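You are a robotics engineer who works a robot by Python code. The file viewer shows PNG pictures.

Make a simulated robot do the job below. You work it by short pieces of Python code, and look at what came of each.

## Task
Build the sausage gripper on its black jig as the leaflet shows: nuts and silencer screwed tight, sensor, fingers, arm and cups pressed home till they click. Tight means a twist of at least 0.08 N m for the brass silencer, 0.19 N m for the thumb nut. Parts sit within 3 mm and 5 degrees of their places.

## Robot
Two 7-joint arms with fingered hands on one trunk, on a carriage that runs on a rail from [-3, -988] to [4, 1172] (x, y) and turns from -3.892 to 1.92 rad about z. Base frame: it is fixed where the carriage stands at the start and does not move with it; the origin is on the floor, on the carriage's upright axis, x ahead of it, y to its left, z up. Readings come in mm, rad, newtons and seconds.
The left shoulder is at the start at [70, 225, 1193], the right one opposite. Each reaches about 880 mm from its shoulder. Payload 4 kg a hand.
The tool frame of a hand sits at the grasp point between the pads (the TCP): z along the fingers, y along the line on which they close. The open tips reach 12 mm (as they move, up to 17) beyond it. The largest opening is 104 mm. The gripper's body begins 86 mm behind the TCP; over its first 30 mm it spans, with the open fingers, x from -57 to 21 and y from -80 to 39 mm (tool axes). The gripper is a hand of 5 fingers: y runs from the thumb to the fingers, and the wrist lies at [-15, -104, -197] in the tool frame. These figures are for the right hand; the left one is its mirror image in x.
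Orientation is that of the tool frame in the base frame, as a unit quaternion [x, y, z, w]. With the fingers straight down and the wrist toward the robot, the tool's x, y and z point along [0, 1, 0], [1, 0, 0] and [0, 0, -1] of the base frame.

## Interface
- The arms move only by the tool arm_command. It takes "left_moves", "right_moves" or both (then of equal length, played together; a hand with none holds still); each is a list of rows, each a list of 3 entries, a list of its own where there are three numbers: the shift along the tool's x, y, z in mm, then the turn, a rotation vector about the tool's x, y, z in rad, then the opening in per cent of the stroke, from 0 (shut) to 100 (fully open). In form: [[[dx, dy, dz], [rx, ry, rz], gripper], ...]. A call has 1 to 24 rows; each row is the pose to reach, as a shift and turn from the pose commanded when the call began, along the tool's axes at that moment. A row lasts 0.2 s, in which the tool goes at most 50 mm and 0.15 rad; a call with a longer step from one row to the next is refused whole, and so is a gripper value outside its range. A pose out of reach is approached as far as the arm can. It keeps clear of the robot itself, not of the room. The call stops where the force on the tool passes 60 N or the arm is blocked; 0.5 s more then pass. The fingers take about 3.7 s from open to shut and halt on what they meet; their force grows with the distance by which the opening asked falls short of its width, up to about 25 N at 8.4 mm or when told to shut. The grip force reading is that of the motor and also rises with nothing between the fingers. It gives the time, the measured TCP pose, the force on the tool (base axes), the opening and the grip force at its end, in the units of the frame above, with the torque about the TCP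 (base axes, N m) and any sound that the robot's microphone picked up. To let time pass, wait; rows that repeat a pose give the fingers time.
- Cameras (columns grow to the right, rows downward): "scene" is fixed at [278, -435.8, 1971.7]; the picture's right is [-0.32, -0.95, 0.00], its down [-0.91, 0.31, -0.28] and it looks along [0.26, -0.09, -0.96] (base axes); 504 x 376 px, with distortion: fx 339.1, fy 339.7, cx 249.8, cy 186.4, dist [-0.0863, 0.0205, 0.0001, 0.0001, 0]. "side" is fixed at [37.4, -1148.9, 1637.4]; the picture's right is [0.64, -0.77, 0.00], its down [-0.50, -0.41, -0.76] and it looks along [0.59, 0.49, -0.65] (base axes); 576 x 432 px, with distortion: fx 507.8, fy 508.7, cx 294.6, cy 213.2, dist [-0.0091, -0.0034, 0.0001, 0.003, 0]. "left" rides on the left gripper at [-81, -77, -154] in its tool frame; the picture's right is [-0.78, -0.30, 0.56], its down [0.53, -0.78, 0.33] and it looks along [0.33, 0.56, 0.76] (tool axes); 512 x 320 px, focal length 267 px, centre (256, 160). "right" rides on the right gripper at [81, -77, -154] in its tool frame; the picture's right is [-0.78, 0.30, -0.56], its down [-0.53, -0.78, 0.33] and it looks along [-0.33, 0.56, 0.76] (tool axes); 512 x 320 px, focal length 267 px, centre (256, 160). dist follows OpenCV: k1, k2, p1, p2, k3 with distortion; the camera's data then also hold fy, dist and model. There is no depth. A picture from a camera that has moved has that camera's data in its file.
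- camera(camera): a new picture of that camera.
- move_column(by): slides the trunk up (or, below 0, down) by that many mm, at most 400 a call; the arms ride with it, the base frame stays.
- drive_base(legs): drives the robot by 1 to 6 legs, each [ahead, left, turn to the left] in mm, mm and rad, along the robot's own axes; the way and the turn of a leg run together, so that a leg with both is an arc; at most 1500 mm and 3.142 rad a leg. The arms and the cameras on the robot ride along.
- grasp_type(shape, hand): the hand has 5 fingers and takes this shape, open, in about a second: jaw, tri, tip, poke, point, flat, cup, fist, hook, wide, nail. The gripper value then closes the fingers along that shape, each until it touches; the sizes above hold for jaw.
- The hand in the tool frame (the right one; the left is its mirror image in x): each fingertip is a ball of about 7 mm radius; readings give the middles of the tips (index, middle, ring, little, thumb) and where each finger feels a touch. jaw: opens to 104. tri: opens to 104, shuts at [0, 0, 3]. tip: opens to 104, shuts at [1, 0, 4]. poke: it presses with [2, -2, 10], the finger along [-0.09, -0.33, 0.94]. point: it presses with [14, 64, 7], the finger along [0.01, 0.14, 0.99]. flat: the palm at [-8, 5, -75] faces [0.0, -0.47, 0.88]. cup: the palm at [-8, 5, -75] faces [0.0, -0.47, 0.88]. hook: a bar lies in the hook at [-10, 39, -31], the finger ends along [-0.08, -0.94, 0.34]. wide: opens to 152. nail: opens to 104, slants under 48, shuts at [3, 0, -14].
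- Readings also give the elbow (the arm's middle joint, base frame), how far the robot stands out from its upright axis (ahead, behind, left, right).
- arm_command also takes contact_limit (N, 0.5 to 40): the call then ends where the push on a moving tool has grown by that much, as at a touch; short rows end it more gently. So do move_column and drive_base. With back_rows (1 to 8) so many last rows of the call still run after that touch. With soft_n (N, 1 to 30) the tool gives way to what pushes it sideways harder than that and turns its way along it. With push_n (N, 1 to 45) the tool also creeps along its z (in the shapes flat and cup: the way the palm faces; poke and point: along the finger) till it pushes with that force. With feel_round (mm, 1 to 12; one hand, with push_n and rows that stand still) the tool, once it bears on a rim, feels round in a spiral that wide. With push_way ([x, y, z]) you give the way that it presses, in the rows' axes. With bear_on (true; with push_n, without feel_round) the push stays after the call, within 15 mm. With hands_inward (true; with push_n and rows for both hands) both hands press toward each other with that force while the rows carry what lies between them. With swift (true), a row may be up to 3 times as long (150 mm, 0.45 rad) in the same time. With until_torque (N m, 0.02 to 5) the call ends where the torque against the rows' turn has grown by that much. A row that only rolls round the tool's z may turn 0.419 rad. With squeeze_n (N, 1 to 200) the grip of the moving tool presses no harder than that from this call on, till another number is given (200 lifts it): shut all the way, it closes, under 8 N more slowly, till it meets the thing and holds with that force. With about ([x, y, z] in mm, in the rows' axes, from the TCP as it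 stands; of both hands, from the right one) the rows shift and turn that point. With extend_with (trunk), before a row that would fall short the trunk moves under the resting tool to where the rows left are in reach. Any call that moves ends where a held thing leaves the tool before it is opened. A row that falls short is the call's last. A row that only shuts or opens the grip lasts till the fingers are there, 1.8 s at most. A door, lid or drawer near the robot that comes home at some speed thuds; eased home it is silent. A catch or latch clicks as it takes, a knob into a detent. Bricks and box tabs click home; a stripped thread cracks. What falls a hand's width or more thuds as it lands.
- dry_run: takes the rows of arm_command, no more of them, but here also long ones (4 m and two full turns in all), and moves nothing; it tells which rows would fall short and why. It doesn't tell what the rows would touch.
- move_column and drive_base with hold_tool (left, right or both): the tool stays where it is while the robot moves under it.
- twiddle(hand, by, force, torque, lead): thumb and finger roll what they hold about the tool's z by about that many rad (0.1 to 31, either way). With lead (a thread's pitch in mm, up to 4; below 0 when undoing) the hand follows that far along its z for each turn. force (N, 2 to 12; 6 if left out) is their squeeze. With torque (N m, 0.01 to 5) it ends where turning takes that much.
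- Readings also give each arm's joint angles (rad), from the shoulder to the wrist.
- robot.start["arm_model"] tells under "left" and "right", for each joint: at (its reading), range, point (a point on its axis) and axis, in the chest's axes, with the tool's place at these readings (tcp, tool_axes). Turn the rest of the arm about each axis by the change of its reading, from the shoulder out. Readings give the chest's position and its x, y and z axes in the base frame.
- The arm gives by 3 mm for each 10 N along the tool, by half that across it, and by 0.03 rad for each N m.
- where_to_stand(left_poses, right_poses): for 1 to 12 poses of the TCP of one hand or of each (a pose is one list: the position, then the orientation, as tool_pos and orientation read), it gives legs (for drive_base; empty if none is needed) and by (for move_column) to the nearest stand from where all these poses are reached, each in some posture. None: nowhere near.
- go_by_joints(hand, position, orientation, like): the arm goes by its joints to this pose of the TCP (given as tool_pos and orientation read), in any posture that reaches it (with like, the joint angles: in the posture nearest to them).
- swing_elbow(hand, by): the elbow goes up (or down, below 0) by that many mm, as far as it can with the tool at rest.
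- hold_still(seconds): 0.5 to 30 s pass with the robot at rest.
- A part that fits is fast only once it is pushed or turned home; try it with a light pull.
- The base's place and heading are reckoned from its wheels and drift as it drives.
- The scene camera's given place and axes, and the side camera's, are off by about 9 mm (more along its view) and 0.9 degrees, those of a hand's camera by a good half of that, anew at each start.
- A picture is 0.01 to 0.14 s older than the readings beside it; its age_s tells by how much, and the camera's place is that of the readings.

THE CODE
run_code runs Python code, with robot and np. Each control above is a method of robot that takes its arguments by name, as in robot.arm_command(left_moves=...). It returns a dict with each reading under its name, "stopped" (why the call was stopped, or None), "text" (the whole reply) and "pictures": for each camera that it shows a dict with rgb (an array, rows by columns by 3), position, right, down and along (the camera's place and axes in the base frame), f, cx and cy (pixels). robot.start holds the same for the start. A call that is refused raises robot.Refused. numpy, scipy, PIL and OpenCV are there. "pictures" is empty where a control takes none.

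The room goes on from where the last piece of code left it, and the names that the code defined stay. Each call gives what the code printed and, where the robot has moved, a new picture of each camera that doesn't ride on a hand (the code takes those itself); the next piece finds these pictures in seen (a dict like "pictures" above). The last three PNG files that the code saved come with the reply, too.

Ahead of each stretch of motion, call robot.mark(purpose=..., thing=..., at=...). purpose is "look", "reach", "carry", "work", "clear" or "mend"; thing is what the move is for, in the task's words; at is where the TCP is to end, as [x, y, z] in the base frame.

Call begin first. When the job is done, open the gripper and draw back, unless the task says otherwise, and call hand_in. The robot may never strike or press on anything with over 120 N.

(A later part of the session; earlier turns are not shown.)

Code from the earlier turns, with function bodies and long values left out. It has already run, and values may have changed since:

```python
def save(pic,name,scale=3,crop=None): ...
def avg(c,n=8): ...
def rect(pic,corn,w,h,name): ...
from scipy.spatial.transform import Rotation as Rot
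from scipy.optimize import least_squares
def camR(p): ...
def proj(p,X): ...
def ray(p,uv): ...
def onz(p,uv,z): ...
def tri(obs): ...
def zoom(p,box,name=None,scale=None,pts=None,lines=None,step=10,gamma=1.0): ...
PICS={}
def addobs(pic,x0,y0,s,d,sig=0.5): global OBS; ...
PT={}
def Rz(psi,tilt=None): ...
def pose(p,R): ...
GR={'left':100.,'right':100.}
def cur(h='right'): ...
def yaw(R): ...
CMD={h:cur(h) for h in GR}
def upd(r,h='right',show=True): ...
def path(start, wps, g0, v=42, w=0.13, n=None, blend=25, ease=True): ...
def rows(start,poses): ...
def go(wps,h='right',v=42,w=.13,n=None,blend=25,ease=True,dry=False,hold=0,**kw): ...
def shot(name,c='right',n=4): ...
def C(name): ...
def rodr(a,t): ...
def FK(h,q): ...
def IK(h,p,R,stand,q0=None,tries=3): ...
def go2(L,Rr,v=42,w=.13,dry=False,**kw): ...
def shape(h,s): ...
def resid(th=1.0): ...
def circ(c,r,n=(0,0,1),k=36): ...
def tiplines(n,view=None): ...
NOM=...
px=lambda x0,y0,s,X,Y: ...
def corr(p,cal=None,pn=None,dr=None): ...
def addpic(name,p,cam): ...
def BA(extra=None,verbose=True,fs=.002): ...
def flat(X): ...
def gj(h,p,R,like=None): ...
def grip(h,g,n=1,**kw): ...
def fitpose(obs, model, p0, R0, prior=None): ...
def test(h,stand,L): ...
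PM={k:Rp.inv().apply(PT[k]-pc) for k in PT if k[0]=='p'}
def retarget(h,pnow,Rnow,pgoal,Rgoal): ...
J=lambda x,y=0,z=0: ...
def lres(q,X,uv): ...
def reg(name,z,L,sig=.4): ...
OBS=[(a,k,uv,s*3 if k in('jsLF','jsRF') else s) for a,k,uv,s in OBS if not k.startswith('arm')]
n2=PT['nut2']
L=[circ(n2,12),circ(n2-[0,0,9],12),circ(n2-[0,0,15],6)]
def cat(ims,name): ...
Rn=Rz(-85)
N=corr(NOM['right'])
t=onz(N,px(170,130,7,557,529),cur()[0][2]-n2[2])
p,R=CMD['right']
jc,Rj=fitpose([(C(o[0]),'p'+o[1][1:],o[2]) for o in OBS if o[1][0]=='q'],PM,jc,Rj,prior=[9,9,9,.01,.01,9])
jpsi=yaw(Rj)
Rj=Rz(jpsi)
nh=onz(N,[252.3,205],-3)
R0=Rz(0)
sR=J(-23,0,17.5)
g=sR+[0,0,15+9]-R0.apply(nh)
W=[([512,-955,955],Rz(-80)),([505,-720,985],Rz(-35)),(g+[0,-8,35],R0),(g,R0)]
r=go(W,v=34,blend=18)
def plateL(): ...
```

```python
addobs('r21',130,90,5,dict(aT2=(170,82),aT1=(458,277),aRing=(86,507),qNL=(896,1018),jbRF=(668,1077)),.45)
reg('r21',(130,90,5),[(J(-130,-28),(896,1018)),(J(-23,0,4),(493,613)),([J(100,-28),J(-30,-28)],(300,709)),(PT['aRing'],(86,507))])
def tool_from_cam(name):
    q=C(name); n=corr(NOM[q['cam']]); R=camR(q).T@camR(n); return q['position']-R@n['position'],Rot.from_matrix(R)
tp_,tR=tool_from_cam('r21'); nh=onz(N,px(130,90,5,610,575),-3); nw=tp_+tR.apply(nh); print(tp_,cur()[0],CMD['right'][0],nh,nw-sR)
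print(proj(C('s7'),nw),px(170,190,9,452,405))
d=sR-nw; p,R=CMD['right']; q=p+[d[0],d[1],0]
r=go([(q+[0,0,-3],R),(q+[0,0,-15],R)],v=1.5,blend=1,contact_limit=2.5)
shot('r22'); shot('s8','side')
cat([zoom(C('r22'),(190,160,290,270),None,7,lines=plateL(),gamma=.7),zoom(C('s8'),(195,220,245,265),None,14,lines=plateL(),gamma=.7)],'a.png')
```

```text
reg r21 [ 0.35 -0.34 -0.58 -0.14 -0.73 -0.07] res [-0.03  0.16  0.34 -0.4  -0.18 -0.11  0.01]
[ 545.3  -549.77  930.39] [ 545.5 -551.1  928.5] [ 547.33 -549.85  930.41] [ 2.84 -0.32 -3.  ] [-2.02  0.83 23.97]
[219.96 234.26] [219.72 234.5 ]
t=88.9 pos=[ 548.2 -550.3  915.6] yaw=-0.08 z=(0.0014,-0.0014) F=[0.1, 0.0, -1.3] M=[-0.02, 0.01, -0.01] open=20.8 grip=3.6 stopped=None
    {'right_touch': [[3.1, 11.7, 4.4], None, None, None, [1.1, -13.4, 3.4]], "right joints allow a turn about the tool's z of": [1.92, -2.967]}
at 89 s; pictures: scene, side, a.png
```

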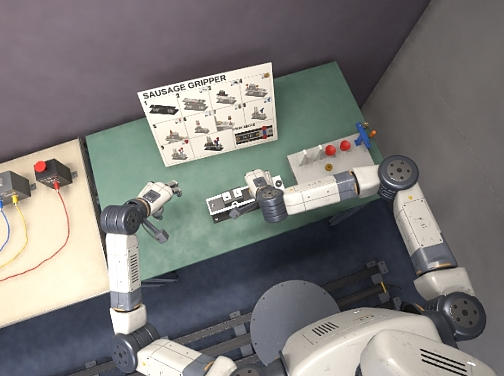

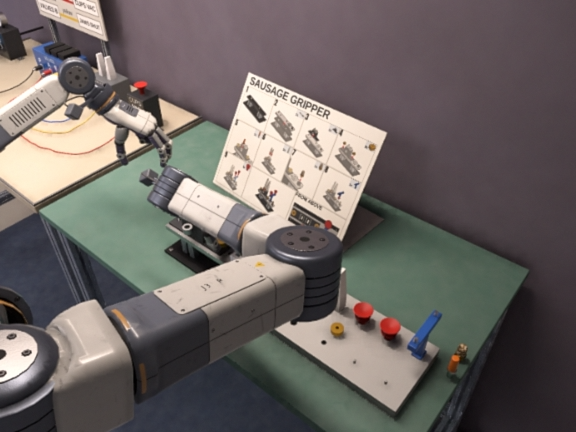

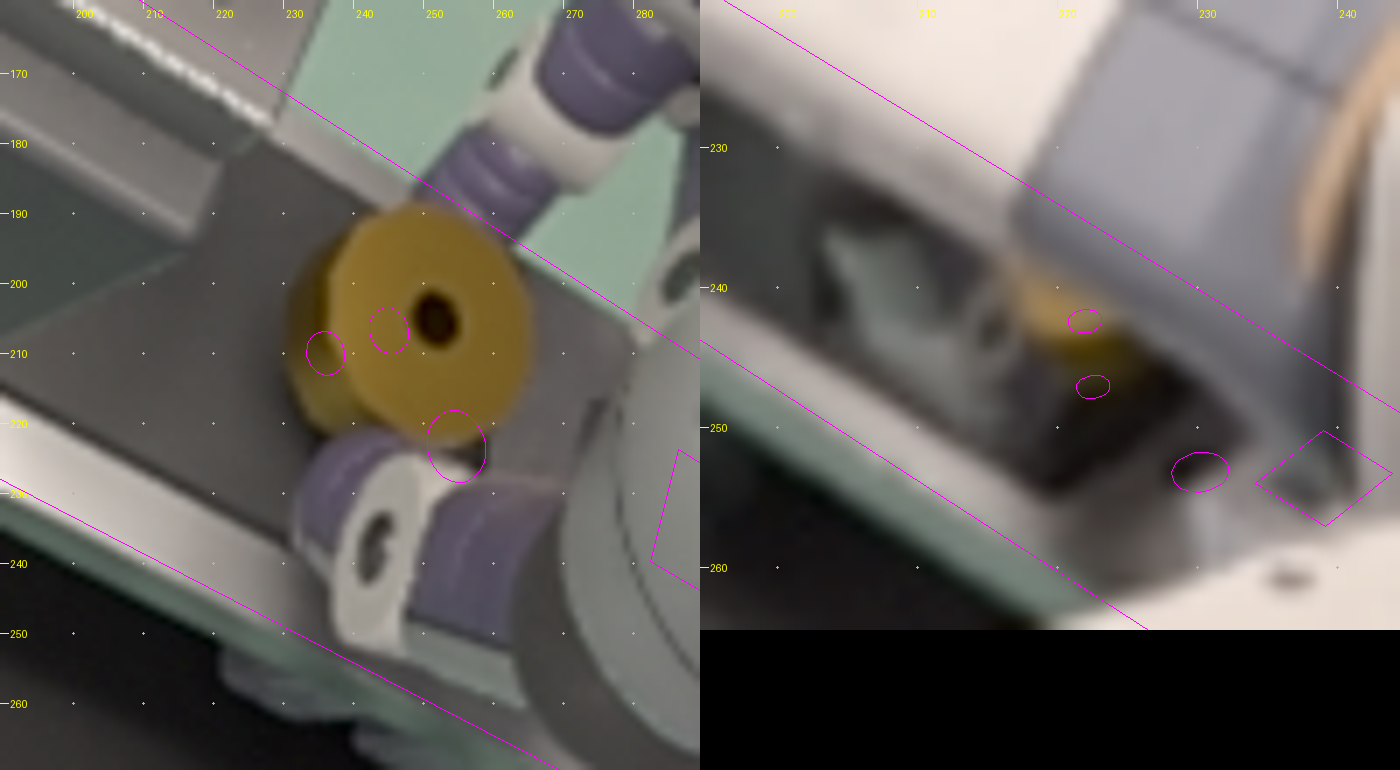

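```python
p,R=CMD['right']
r=go([(p+[-.3,0,-9],R)],v=1.0,ease=False,contact_limit=2.5)
shot('r23'); shot('s9','side')
cat([zoom(C('r23'),(190,160,290,270),None,7,lines=plateL(),gamma=.7),zoom(C('s9'),(195,220,245,265),None,14,lines=plateL(),gamma=.7)],'a.png')
print(r['text'])
```

```text
t=90.4 pos=[ 547.3 -552.3  914.3] yaw=-0.08 z=(0.0014,-0.0014) F=[0.1, -0.3, -0.4] M=[0.03, -0.03, 0.03] open=21.8 grip=4.7 stopped=stopped in row 5 (right hand): the force on the tool changed by as much as was asked; the commanded pose now lies on the row's line, as far along as the tool got
    {'right_touch': [[2.1, 12.0, 4.1], None, None, None, [0.9, -12.8, 3.0]], "right joints allow a turn about the tool's z of": [1.92, -2.967], 'stopped in row 5 (right hand)': "the force on the tool changed by as much as was asked; the commanded pose now lies on the row's line, as far along as the tool got"}
time: 90.4
left_tool_pos: [570.7, -286.3, 989.6]
left_orientation: [0.94, 0.342, -0.001, -0.001]
left_force: [-0.6, 0.4, 0.7]
left_moment: [-0.04, 0.0, 0.01]
left_opening: 73.6
left_grip_force: 0.1
left_shape: tri
left_fingertips: [[-8.3, 43.0, 4.3], [8.8, 43.4, 3.3], [24.2, -6.8, -54.7], [35.7, -8.8, -62.5], [-0.6, -43.8, 3.5]]
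left_joint angles: [0.654, 0.85, -0.368, 1.63, 1.325, -1.408, -0.52]
left_elbow: [223.1, -122.7, 1071.9]
right_tool_pos: [547.3, -552.3, 914.3]
right_orientation: [0.708, 0.707, 0.0, 0.001]
right_force: [0.1, -0.3, -0.4]
right_moment: [0.03, -0.03, 0.03]
right_opening: 21.8
right_grip_force: 4.7
right_shape: tip
right_fingertips: [[0.0, 15.6, 4.4], [-7.4, -2.8, -56.0], [-25.3, -5.8, -63.1], [-36.8, -7.3, -67.2], [0.1, -19.1, 2.4]]
right_touch: [[2.1, 12.0, 4.1], -, -, -, [0.9, -12.8, 3.0]]
right_joint angles: [1.344, 0.218, -1.709, 1.663, 0.672, -1.388, 1.593]
right_elbow: [390.6, -877.0, 1167.5]
right joints allow a turn about the tool's z of: [1.92, -2.967]
trunk travel left (down, up): [-741.0, 199.0]
robot x, y, heading: [-1.1, -596.1, -0.002]
stands out: [633.0, 228.0, 1989.0, 611.0]
chest position: [-2.8, -597.2, 1245.8]
chest axes: [[1.0, -0.004, 0.0001], [0.004, 1.0, 0.0001], [-0.0001, -0.0001, 1.0]]
stopped in row 5 (right hand): the force on the tool changed by as much as was asked; the commanded pose now lies on the row's line, as far along as the tool got
at 90 s; pictures: scene, side, a.png
```

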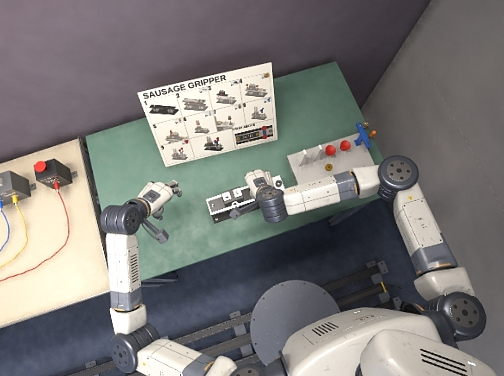

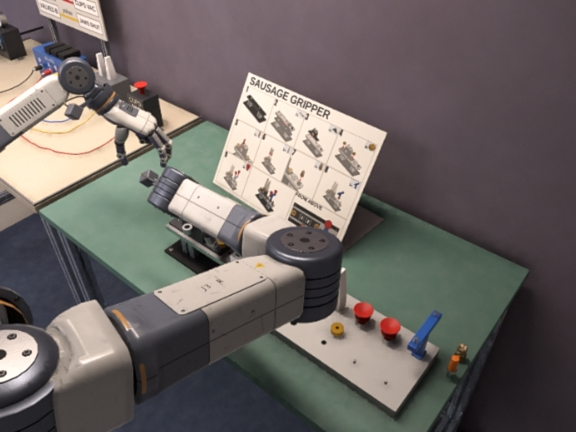

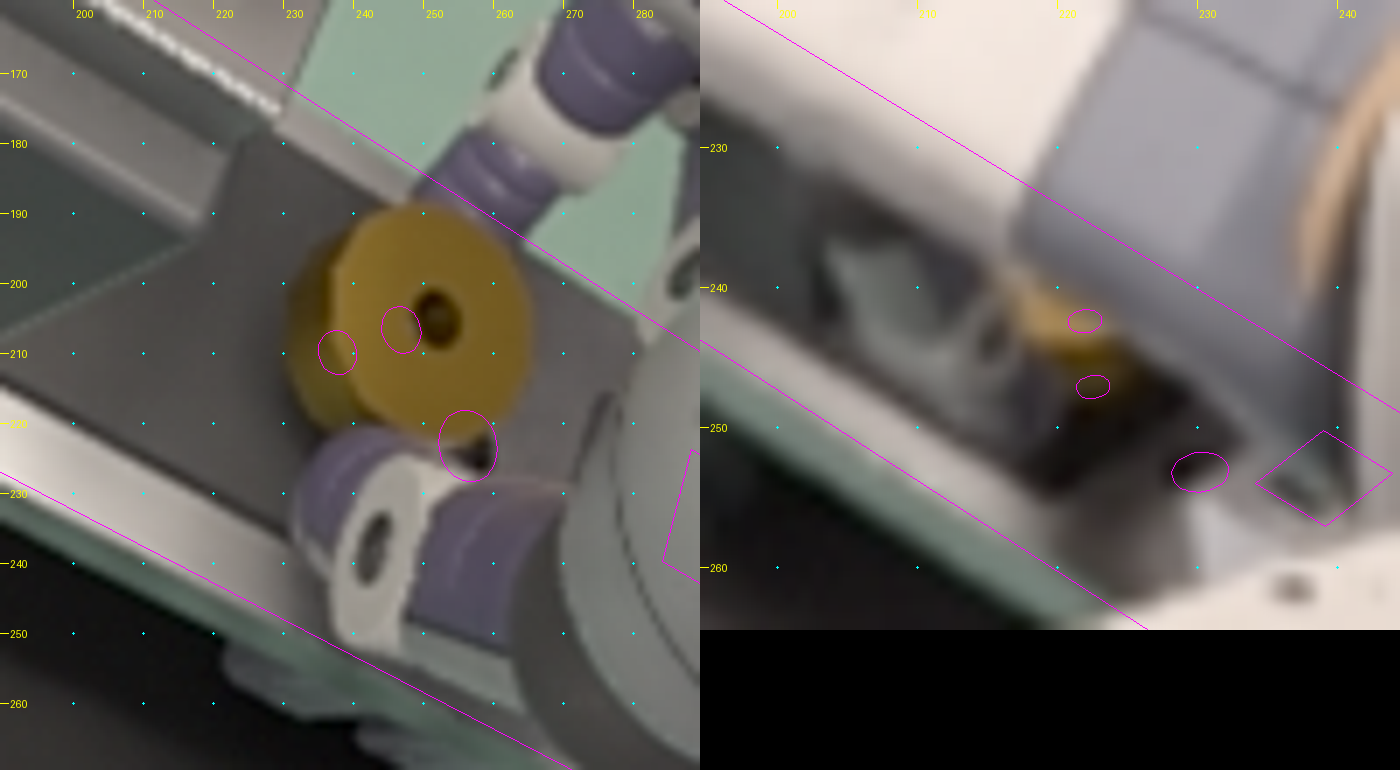

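```python
robot.mark(purpose='work',thing='thumb nut',at=[547,-548,908])
def tw(h='right',**kw):
    r=upd(robot.twiddle(hand=h,**kw),h); CMD[h]=(cur(h)[0],CMD[h][1]); GR[h]=r[h+'_opening']/1.04; print(r[h+'_fingertips']); print(r['text'].split('\n')[-3:]); return r
r=tw(by=3.14,lead=0.8,torque=0.23)
shot('r24'); shot('s10','side')
cat([zoom(C('r24'),(190,160,290,270),None,7,lines=plateL(),gamma=.7),zoom(C('s10'),(195,220,245,265),None,14,lines=plateL(),gamma=.7)],'a.png')
```

```text
t=103.1 pos=[ 547.4 -552.3  913.9] yaw=-0.08 z=(0.0014,-0.0014) F=[-0.1, 0.3, -0.1] M=[-0.01, -0.03, -0.01] open=27.4 grip=0.1 stopped=None
    {'fingers rolled': 3.159, 'strokes': 6}
[[7.8, 19.4, 4.0], [-8.6, -2.7, -48.9], [-24.6, -6.0, -57.0], [-37.1, -8.4, -63.3], [-9.3, -21.1, 2.9]]
['chest axes: [[1.0, -0.004, 0.0], [0.004, 1.0, -0.0001], [0.0, 0.0001, 1.0]]', 'fingers rolled: 3.159', 'strokes: 6']
at 103 s; pictures: scene, side, a.png
```

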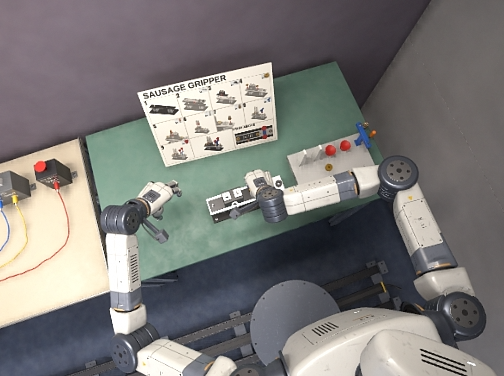

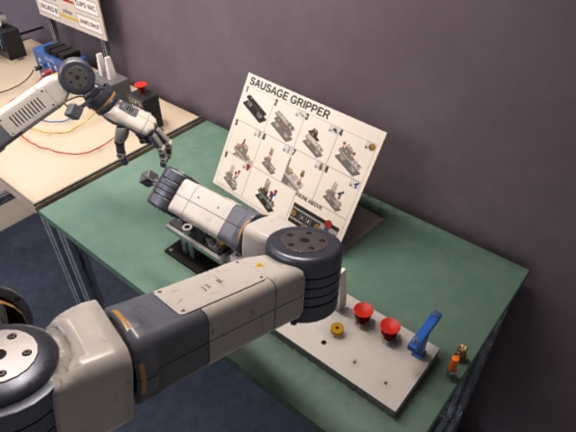

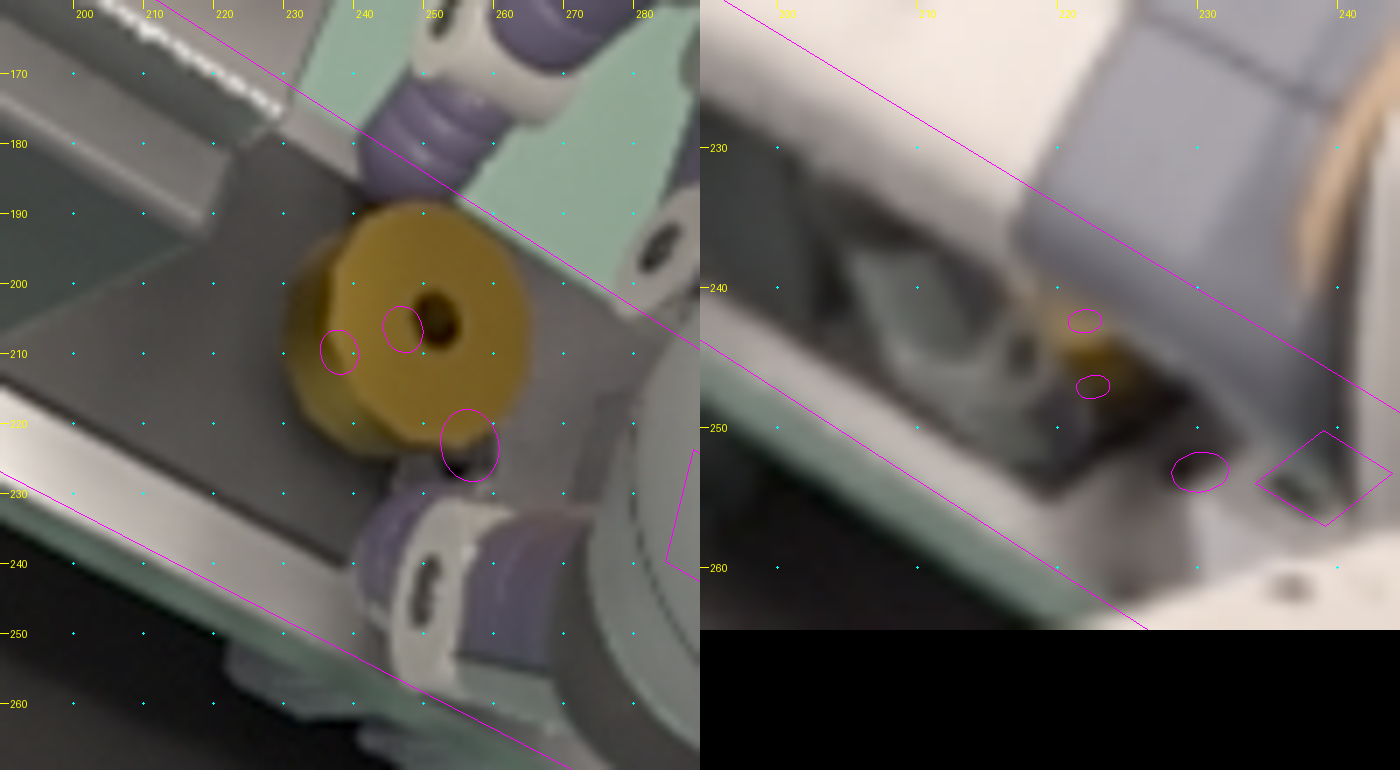

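```python
import datetime; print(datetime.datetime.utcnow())
r=tw(by=31.,lead=0.8,torque=0.23)
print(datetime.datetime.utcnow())
shot('r25'); shot('s11','side')
cat([zoom(C('r25'),(190,160,290,270),None,7,lines=plateL(),gamma=.7),zoom(C('s11'),(195,220,245,265),None,14,lines=plateL(),gamma=.7)],'a.png')
```

```text
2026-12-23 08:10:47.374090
t=164.8 pos=[ 547.7 -552.4  911.3] yaw=-0.08 z=(0.0014,-0.0014) F=[0.1, 0.2, 0.4] M=[-0.02, 0.01, -0.02] open=30.1 grip=0.0 stopped=None
    {'left_mean force': [0.11, -0.02, -0.14], 'right_mean force': [-0.64, -0.43, -0.1], 'fingers rolled': 21.153, 'strokes': 30}
[[-0.8, 21.5, 3.1], [-7.9, -3.6, -51.4], [-25.1, -7.4, -58.9], [-37.4, -6.8, -65.2], [0.9, -21.9, 2.7]]
['chest axes: [[1.0, -0.004, 0.0001], [0.004, 1.0, 0.0001], [-0.0001, -0.0001, 1.0]]', 'fingers rolled: 21.153', 'strokes: 30']
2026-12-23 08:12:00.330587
at 165 s; pictures: scene, side, a.png
```

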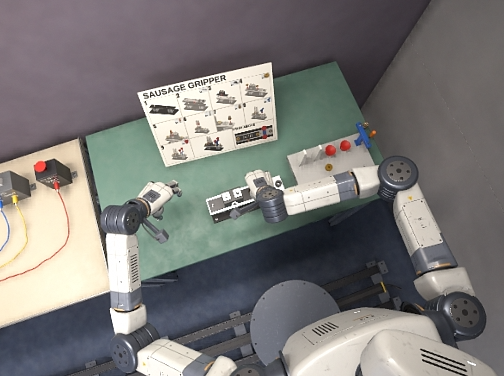

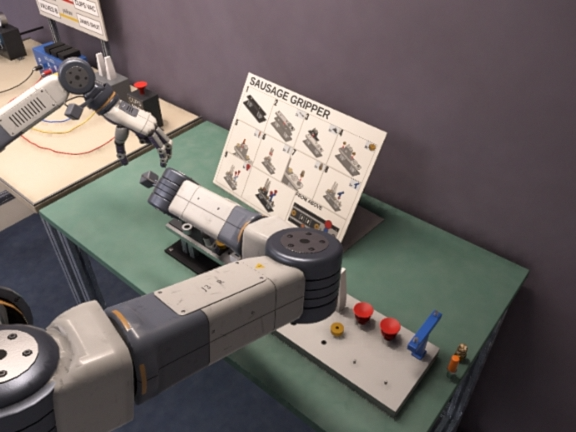

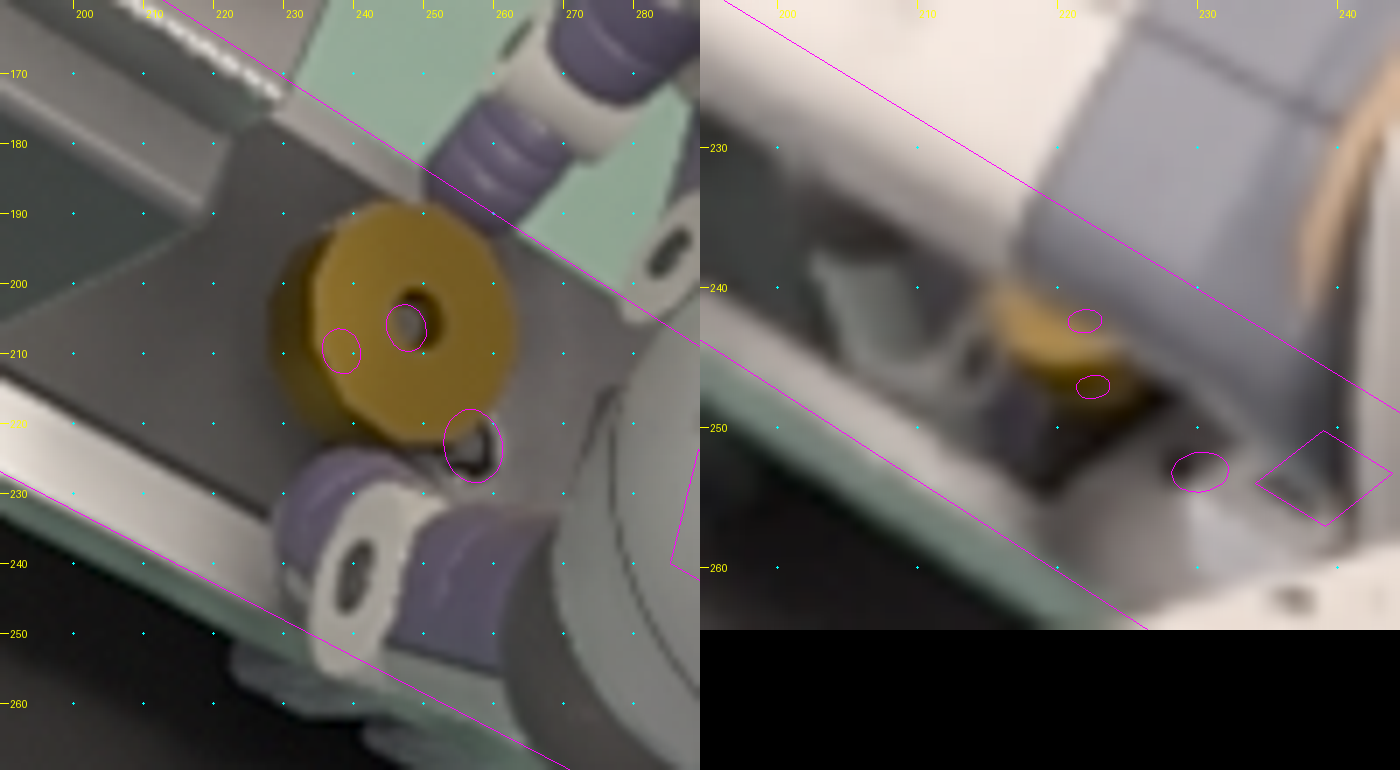

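```python
def axis_z(q,uv,xy):
    s=least_squares(lambda z:proj(q,[xy[0],xy[1],z[0]])-uv,[900.]); return s.x[0],s.fun
print(axis_z(C('r23'),px(190,160,7,438,319),sR),axis_z(C('r24'),px(190,160,7,436,321),sR),axis_z(C('r25'),px(190,160,7,417,319),sR))
p,R=CMD['right']
go([(p+[0,2.3,-3],R)],n=1)
r=tw(by=6.,lead=1.5,torque=0.23,force=12)
shot('r26'); shot('s12','side')
cat([zoom(C('r26'),(190,160,290,270),None,7,lines=plateL(),gamma=.7),zoom(C('s12'),(195,220,245,265),None,14,lines=plateL(),gamma=.7)],'a.png')
```

```text
(np.float64(916.4129106237069), array([-0.09, -0.27])) (np.float64(915.5710919259078), array([-0.14, -0.39])) (np.float64(911.7807225746666), array([0.23, 0.65]))
t=165.4 pos=[ 546.9 -549.1  908.8] yaw=0.00 z=(0.0014,-0.0014) F=[0.7, 0.8, -0.9] M=[-0.04, -0.01, -0.02] open=32.2 grip=0.0 stopped=None
    {"right joints allow a turn about the tool's z of": [1.92, -2.967]}
t=198.3 pos=[ 550.3 -549.8  908. ] yaw=-17.50 z=(0.0003,-0.0072) F=[0.0, 0.3, 0.0] M=[0.0, -0.02, -0.02] open=46.4 grip=0.0 stopped=the twist at the wrist rose to the torque asked for
    {'left_mean force': [-0.11, -0.17, -0.18], 'right_mean force': [-0.02, -0.37, 0.06], 'fingers rolled': 4.206, 'strokes': 9}
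[[-0.1, 30.3, 3.7], [-8.3, -2.8, -47.3], [-25.2, -7.9, -54.5], [-35.5, -7.4, -63.1], [-0.2, -32.5, 2.8]]
['fingers rolled: 4.206', 'strokes: 9', 'stopped: the twist at the wrist rose to the torque asked for']
at 198 s; pictures: scene, side, a.png
```

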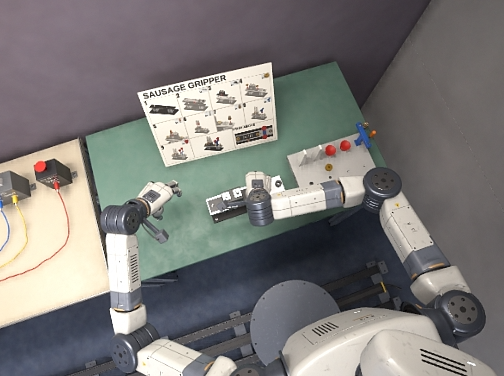

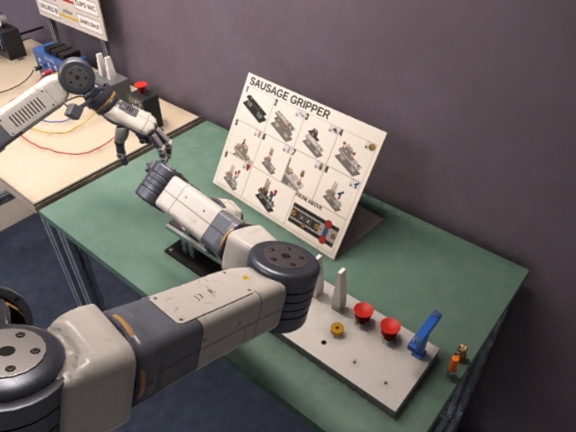

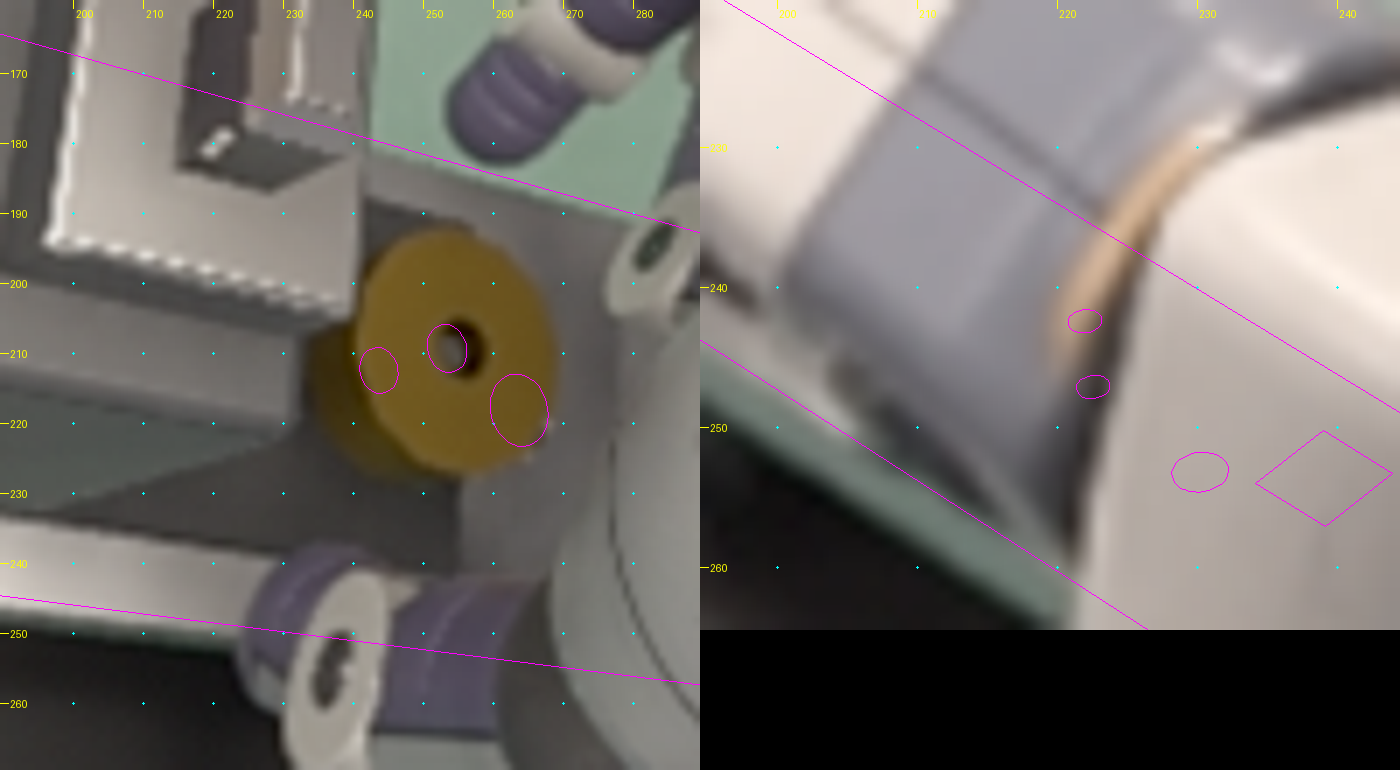

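```python
CMD['right']=cur(); p,R=CMD['right']
t=onz(N,px(190,160,7,461,348),-3.3); print(t,axis_z(C('r26'),px(190,160,7,461,348),sR))
pc_=p+R.apply([t[0]-1,t[1]+.4,0]); pc_[2]=909
go([(pc_,Rz(-15),31)],n=3)
r=grip('right',0,3,squeeze_n=25)
def twist(h,target,step=3.,maxdeg=30):
    p,R=CMD[h]; y0=yaw(R); a=0; m=0
    while a<maxdeg:
        a+=step if m<target*.6 else step*.6
        r=go([(p,Rz(y0-a))],h,n=1,ease=False); m=r[h+'_moment'][2]
        if m>=target or r['stopped']: break
    return m
twist('right',.26,4)
zoom(shot('r27'),(190,160,290,270),'a.png',7,gamma=.7)
```

```text
[-1.23 -2.11 -3.3 ] (np.float64(911.747387576226), array([-0.17, -0.52]))
t=199.4 pos=[ 547.7 -550.4  909.2] yaw=-15.11 z=(0.0008,-0.0044) F=[1.0, 0.5, -0.2] M=[-0.04, 0.01, 0.02] open=31.1 grip=0.1 stopped=None
    {"right joints allow a turn about the tool's z of": [1.571, -3.142]}
t=201.2 pos=[ 547.  -549.7  909.5] yaw=-15.11 z=(-0.0004,-0.0028) F=[1.1, 0.1, 2.6] M=[0.04, 0.07, -0.01] open=21.5 grip=13.8 stopped=None
    {'left_mean force': [-0.16, 0.06, 0.19], 'right_mean force': [-0.25, -0.29, 0.94], 'right_touch': [[0.7, 11.8, 2.8], None, None, None, [0.9, -17.4, 6.1]], "right joints allow a turn about the tool's z of": [1.571, -3.142]}
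[[-0.2, 14.9, 2.7], [-7.9, -3.1, -52.9], [-25.5, -6.0, -60.4], [-35.8, -7.7, -65.9], [-0.2, -18.8, 2.5]]
t=201.9 pos=[ 546.9 -549.6  909.5] yaw=-18.80 z=(-0.0033,-0.0023) F=[-0.8, 0.3, 0.3] M=[0.03, -0.03, 0.0] open=20.2 grip=19.2 stopped=None
    {'right_touch': [[0.4, 11.1, 4.1], None, None, None, [0.2, -13.3, 4.1]], "right joints allow a turn about the tool's z of": [1.571, -3.316]}
t=202.7 pos=[ 548.8 -551.7  909.5] yaw=-22.84 z=(0.0011,0.0055) F=[-0.6, 1.2, -0.5] M=[0.0, -0.02, 0.11] open=17.7 grip=25.1 stopped=None
    {'right_touch': [[0.0, 11.4, 3.3], None, None, None, [-2.4, -12.7, 1.9]], "right joints allow a turn about the tool's z of": [1.571, -3.316]}
t=203.4 pos=[ 548.3 -552.1  909.5] yaw=-26.50 z=(0.0006,0.0028) F=[0.6, -2.3, 1.1] M=[-0.02, 0.01, 0.15] open=17.7 grip=24.6 stopped=None
    {'right_touch': [[0.1, 11.6, 2.4], None, None, None, [-2.1, -13.1, 1.6]], "right joints allow a turn about the tool's z of": [1.396, -3.491]}
t=203.9 pos=[ 547.7 -549.7  910.2] yaw=-30.67 z=(-0.0002,0.0045) F=[-1.0, -2.4, 0.2] M=[0.01, -0.01, 0.15] open=17.7 grip=25.5 stopped=None
    {'right_touch': [[0.6, 10.9, 3.1], None, None, None, [-1.7, -13.2, 2.1]], "right joints allow a turn about the tool's z of": [1.396, -3.491]}
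t=204.5 pos=[ 547.6 -549.7  910.2] yaw=-34.72 z=(-0.0026,-0.0036) F=[-0.6, -0.3, -0.3] M=[0.01, -0.01, 0.21] open=17.7 grip=25.0 stopped=None
    {'right_touch': [[0.1, 12.0, 2.3], None, None, None, [-1.1, -13.3, 2.7]], "right joints allow a turn about the tool's z of": [1.222, -3.491]}
t=205.2 pos=[ 547.6 -549.2  910.2] yaw=-36.92 z=(-0.0009,-0.0027) F=[-1.4, -3.3, 0.3] M=[0.03, 0.02, 0.24] open=17.7 grip=24.9 stopped=None
    {'right_touch': [[0.4, 10.7, 3.1], None, None, None, [-0.8, -12.4, 2.8]], "right joints allow a turn about the tool's z of": [1.222, -3.665]}
t=205.8 pos=[ 547.8 -549.9  909.1] yaw=-39.59 z=(0.0000,0.0000) F=[0.0, -1.2, 2.6] M=[0.0, 0.02, 0.2] open=17.8 grip=25.1 stopped=None
    {'right_touch': [[-0.1, 10.6, 2.5], None, None, None, [-0.4, -14.1, 3.4]], "right joints allow a turn about the tool's z of": [1.222, -3.665]}
t=206.2 pos=[ 547.7 -550.   909. ] yaw=-41.48 z=(0.0000,0.0000) F=[0.3, 0.3, 2.3] M=[0.02, -0.01, 0.25] open=17.8 grip=25.5 stopped=None
    {'right_touch': [[-0.4, 10.4, 4.0], None, None, None, [0.1, -13.9, 3.2]], "right joints allow a turn about the tool's z of": [1.222, -3.665]}
t=206.8 pos=[ 547.7 -549.9  909. ] yaw=-44.10 z=(-0.0016,0.0037) F=[1.1, -0.6, 2.2] M=[-0.01, -0.02, 0.27] open=17.8 grip=25.1 stopped=None
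    {'right_touch': [[0.8, 11.0, 3.5], None, None, None, [-0.5, -14.3, 3.3]], "right joints allow a turn about the tool's z of": [1.222, -3.665]}
at 207 s; pictures: scene, side, a.png
```

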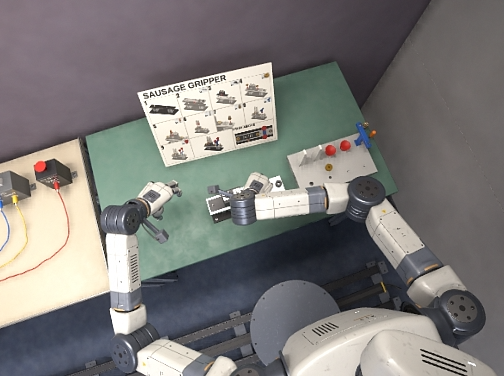

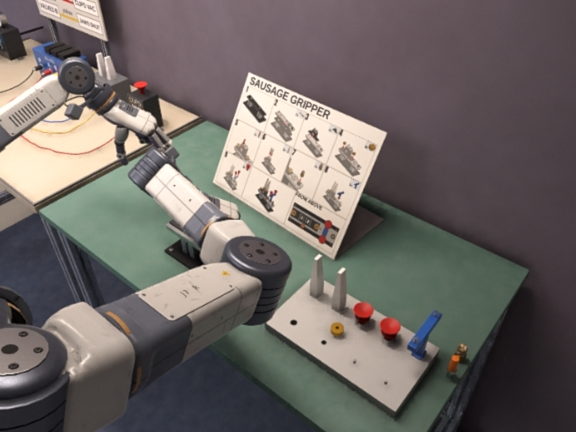

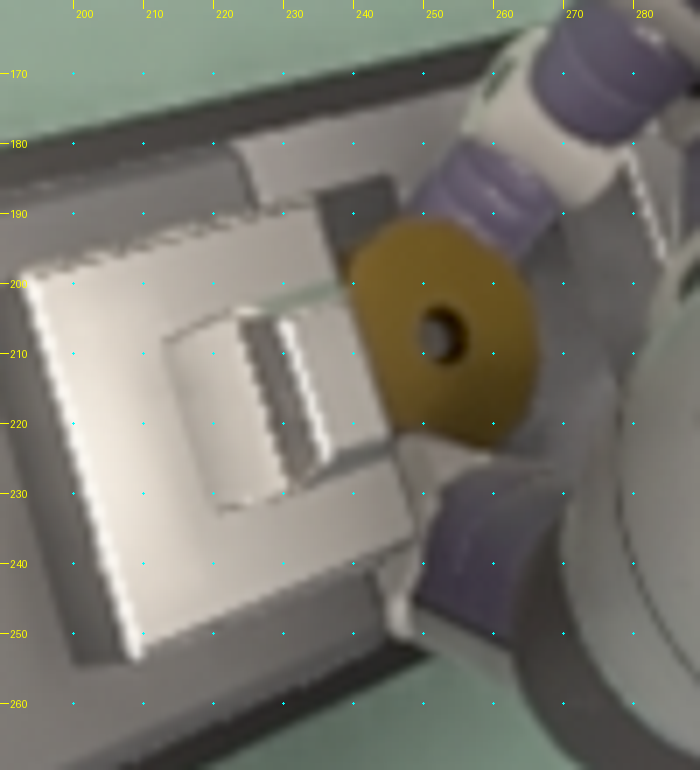

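```python
robot.mark(purpose='clear',thing='thumb nut',at=[545,-560,985])
grip('right',29,squeeze_n=8)
p,R=CMD['right']; n1=PT['nut1']; Rn=Rz(-72)
g=np.r_[n1[:2],858.]+Rn.apply([-.8,.4,0])
robot.mark(purpose='reach',thing='second thumb nut',at=[float(v) for v in g])
W=[(p+[0,0,22],R,30),(p+[-6,-25,75],Rz(-46),37),([505,-720,1000],Rz(-58),37),(g+[-18,0,110],Rn,37),(g+[-3,0,45],Rn,37),(g+[0,0,22],Rn,37)]
go(W,v=30,dry=True,blend=14); r=go(W,v=30,blend=14); print(r['right_joint angles'])
shot('r28')
L=[circ(n1,12.5),circ(n1-[0,0,10],12.5)]
zoom(C('r28'),(0,60,340,320),'a.png',4,step=20,lines=L,pts=[PT[k] for k in ['f1','f2','cup1','cup2','yH2','yP1']],gamma=.8)
```

```text
t=208.1 pos=[ 547.5 -550.   909.3] yaw=-44.61 z=(-0.0015,0.0037) F=[0.8, -0.5, 3.3] M=[0.07, 0.04, 0.02] open=32.8 grip=0.0 stopped=None
    {'left_mean force': [0.19, -0.05, -0.01], 'right_mean force': [0.2, -0.73, 2.5], 'right_touch': [None, None, None, None, [4.1, -26.7, 11.3]], "right joints allow a turn about the tool's z of": [1.222, -3.665]}
[[1.4, 22.0, 3.4], [-9.6, -4.0, -47.9], [-25.1, -5.7, -58.3], [-35.3, -9.3, -63.3], [0.1, -24.5, 2.9]]
17 rows: every row is in reach
right fingertips at the last pose, as now bent (base frame): [[560.0, -857.0, 876.0], [543.0, -835.0, 928.0], [527.0, -839.0, 938.0], [516.0, -839.0, 943.0], [545.0, -814.0, 877.0]]
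t=212.1 pos=[ 553.1 -836.4  880. ] yaw=-71.70 z=(-0.0023,0.0017) F=[-0.1, 0.0, 0.2] M=[-0.05, 0.02, 0.01] open=37.4 grip=0.0 stopped=None
    {"right joints allow a turn about the tool's z of": [0.873, -1.745]}
[1.511, 0.571, -1.998, 1.656, 1.04, -1.607, 2.459]
at 212 s; pictures: scene, side, a.png
```

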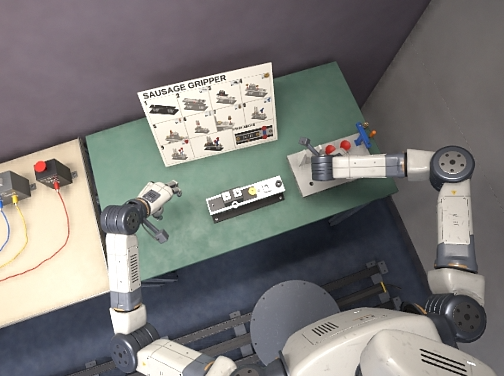

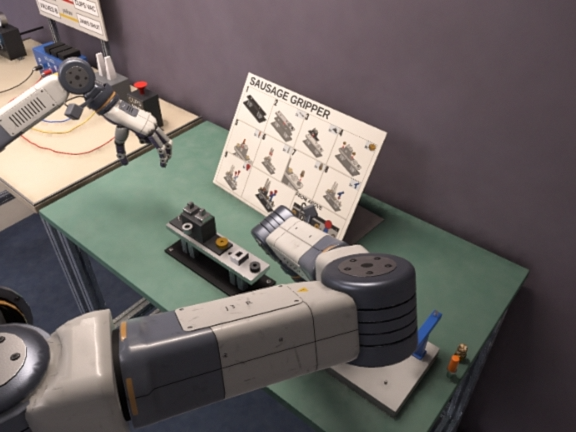

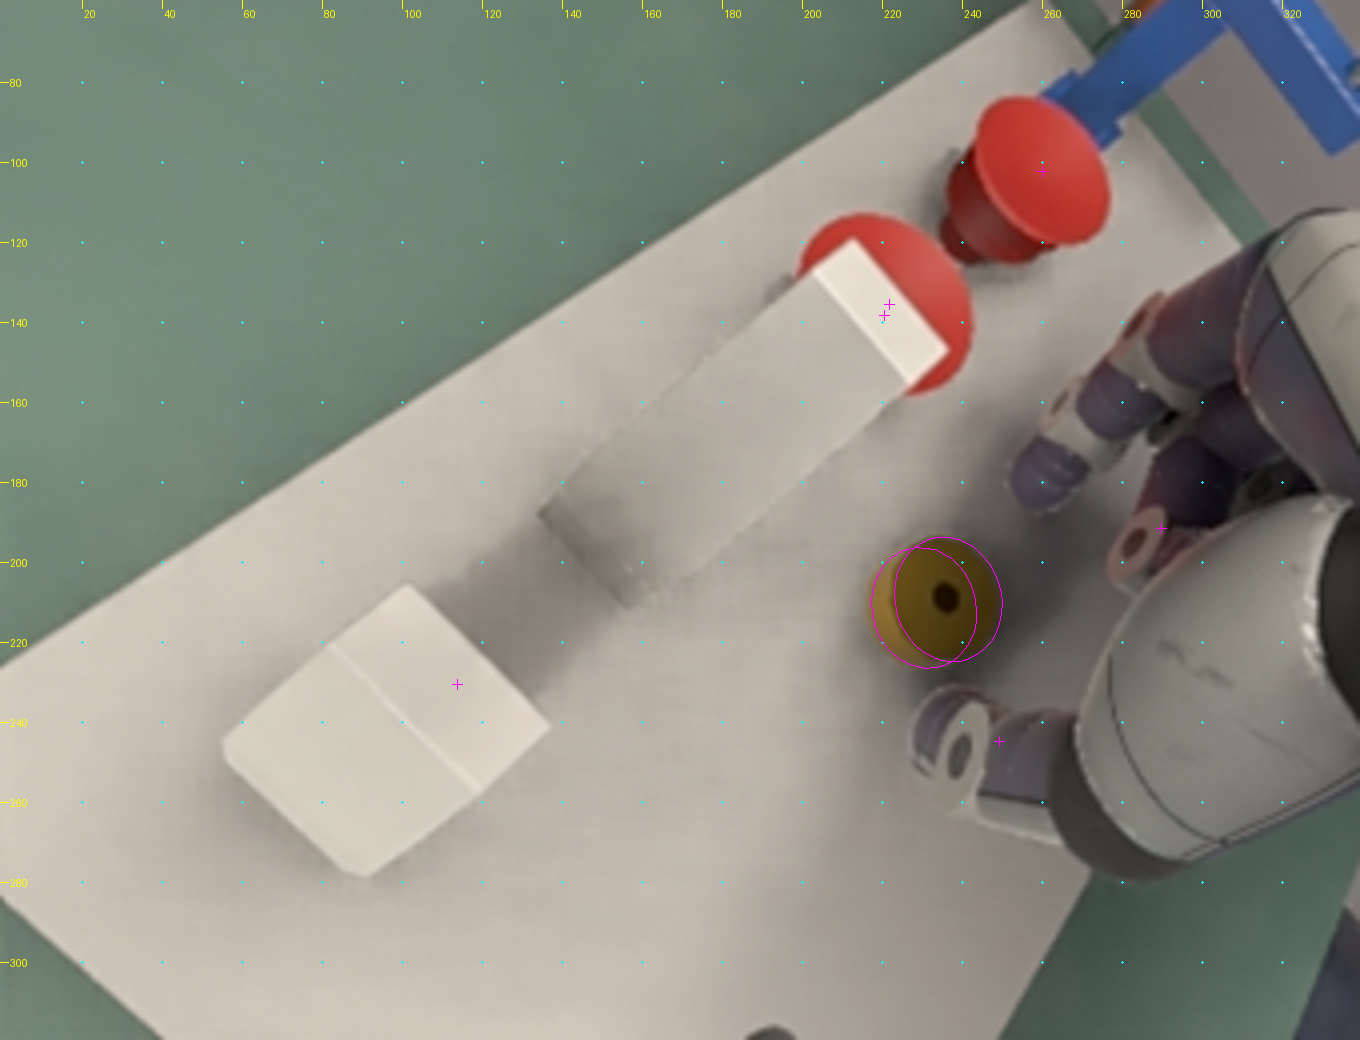

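```python
addobs('r28',0,60,4,dict(nut1=(946,597),f2=(881,311),f1=(443,686),cup2=(1043,168)),.5)
t=onz(N,px(0,60,4,946,597),cur()[0][2]-n1[2]); print(t)
p,R=CMD['right']; g=p+R.apply([t[0]-1,t[1]+.4,t[2]+1])
r=go([(g,R)],v=7,contact_limit=4)
grip('right',0,2,squeeze_n=10)
shot('r29')
sL=J(113,0,17.5)
robot.mark(purpose='carry',thing='second thumb nut',at=[float(sL[0]),float(sL[1]),916])
r=go([(g+[0,0,14],R),(g+[-8,0,50],R)],v=12,blend=6)
shot('r30')
cat([zoom(C(n),(210,150,300,270),None,8,gamma=.7) for n in ['r29','r30']],'a.png')
```

```text
[ 2.48  1.43 21.2 ]
t=213.6 pos=[ 555.8 -837.3  856.7] yaw=-71.70 z=(-0.0023,0.0017) F=[0.3, 0.5, 0.0] M=[-0.01, 0.0, -0.04] open=37.4 grip=0.0 stopped=None
    {"right joints allow a turn about the tool's z of": [1.047, -1.745]}
t=215.3 pos=[ 555.7 -837.2  856.9] yaw=-71.70 z=(-0.0023,0.0017) F=[0.6, -0.6, 0.1] M=[0.02, 0.01, -0.01] open=18.0 grip=10.1 stopped=None
    {'left_mean force': [-0.1, 0.08, -0.05], 'right_mean force': [0.03, 0.03, 0.03], 'right_touch': [[1.6, 11.2, 3.7], None, None, None, [-0.8, -11.8, 3.4]], "right joints allow a turn about the tool's z of": [1.047, -1.745]}
[[1.3, 16.0, 4.1], [-9.8, -2.4, -53.9], [-25.0, -7.4, -62.2], [-35.8, -6.5, -68.5], [0.8, -17.3, 3.6]]
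t=216.9 pos=[ 547.2 -837.   908.3] yaw=-71.70 z=(-0.0006,0.0040) F=[0.4, -0.2, -0.5] M=[0.0, 0.01, -0.01] open=19.4 grip=10.1 stopped=None
    {'right_touch': [[1.6, 11.9, 3.9], None, None, None, [0.3, -12.5, 3.6]], "right joints allow a turn about the tool's z of": [0.873, -1.745]}
at 217 s; pictures: scene, side, a.png
```

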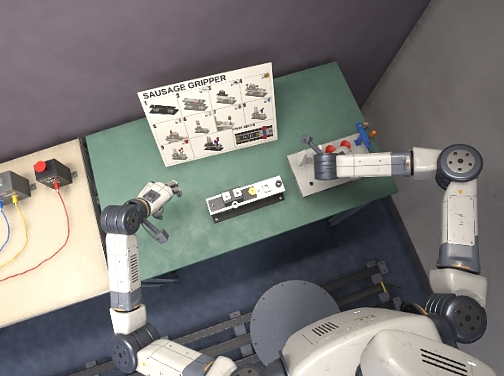

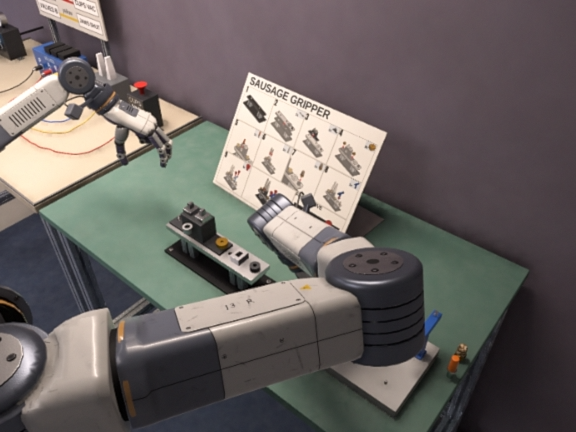

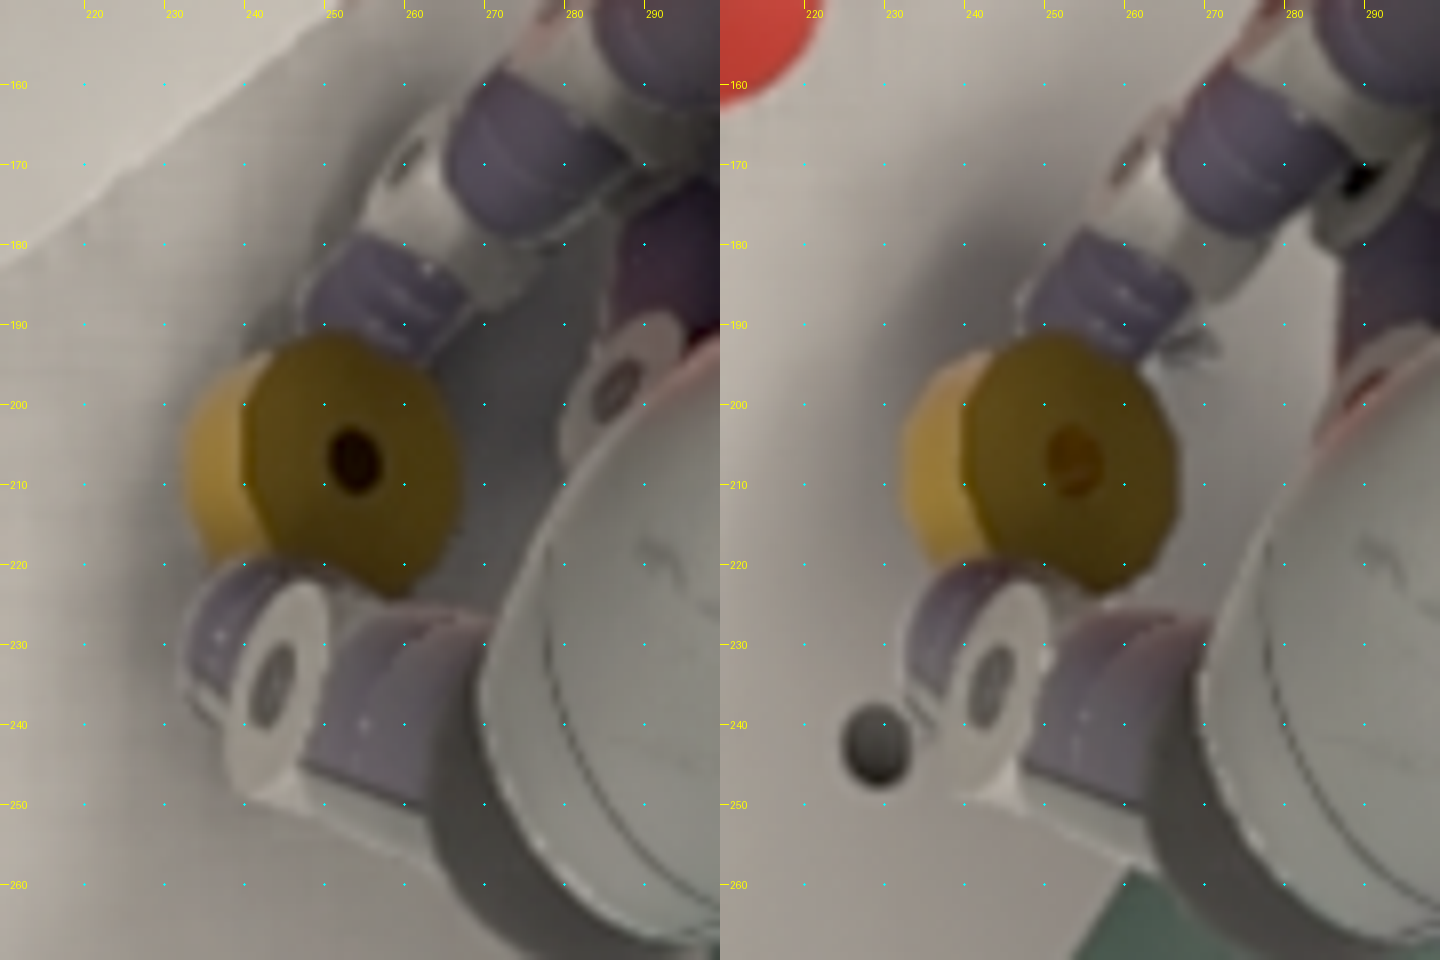

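```python
nh=onz(N,px(210,150,8,355,461),-1.5); print(nh)
R0=Rz(38); g=sL+[0,0,15+10]-R0.apply(nh); p,R=CMD['right']
W=[(p+[-22,8,65],Rz(-68)),([505,-650,1025],Rz(-15)),(g+[0,-25,95],R0),(g+[0,0,55],R0),(g,R0)]
go(W,dry=True,v=32,blend=14); r=go(W,v=32,blend=14); print(r['right_joint angles'],g)
shot('r31'); shot('l14','left'); shot('s13','side')
zoom(C('r31'),(130,90,400,320),'a.png',5,lines=plateL(),gamma=.7)
zoom(C('l14'),(290,0,450,170),'b.png',7,lines=plateL(),gamma=.7)
```

```text
[-0.47 -0.4  -1.5 ]
22 rows: every row is in reach
right fingertips at the last pose, as now bent (base frame): [[560.0, -399.0, 929.0], [551.0, -418.0, 992.0], [560.0, -433.0, 998.0], [566.0, -443.0, 1003.0], [535.0, -420.0, 930.0]]
t=221.8 pos=[ 546.6 -409.4  932. ] yaw=37.79 z=(-0.0036,0.0018) F=[-0.3, 0.0, -0.2] M=[-0.01, -0.02, -0.02] open=18.7 grip=10.1 stopped=None
    {'right_touch': [[0.5, 11.7, 4.0], None, None, None, [0.1, -12.8, 2.3]], "right joints allow a turn about the tool's z of": [1.047, -1.396]}
[1.417, -0.035, -1.735, 1.346, 0.932, -0.946, 0.956] [ 547.95 -411.14  932.91]
at 222 s; pictures: scene, side, a.png, b.png
```

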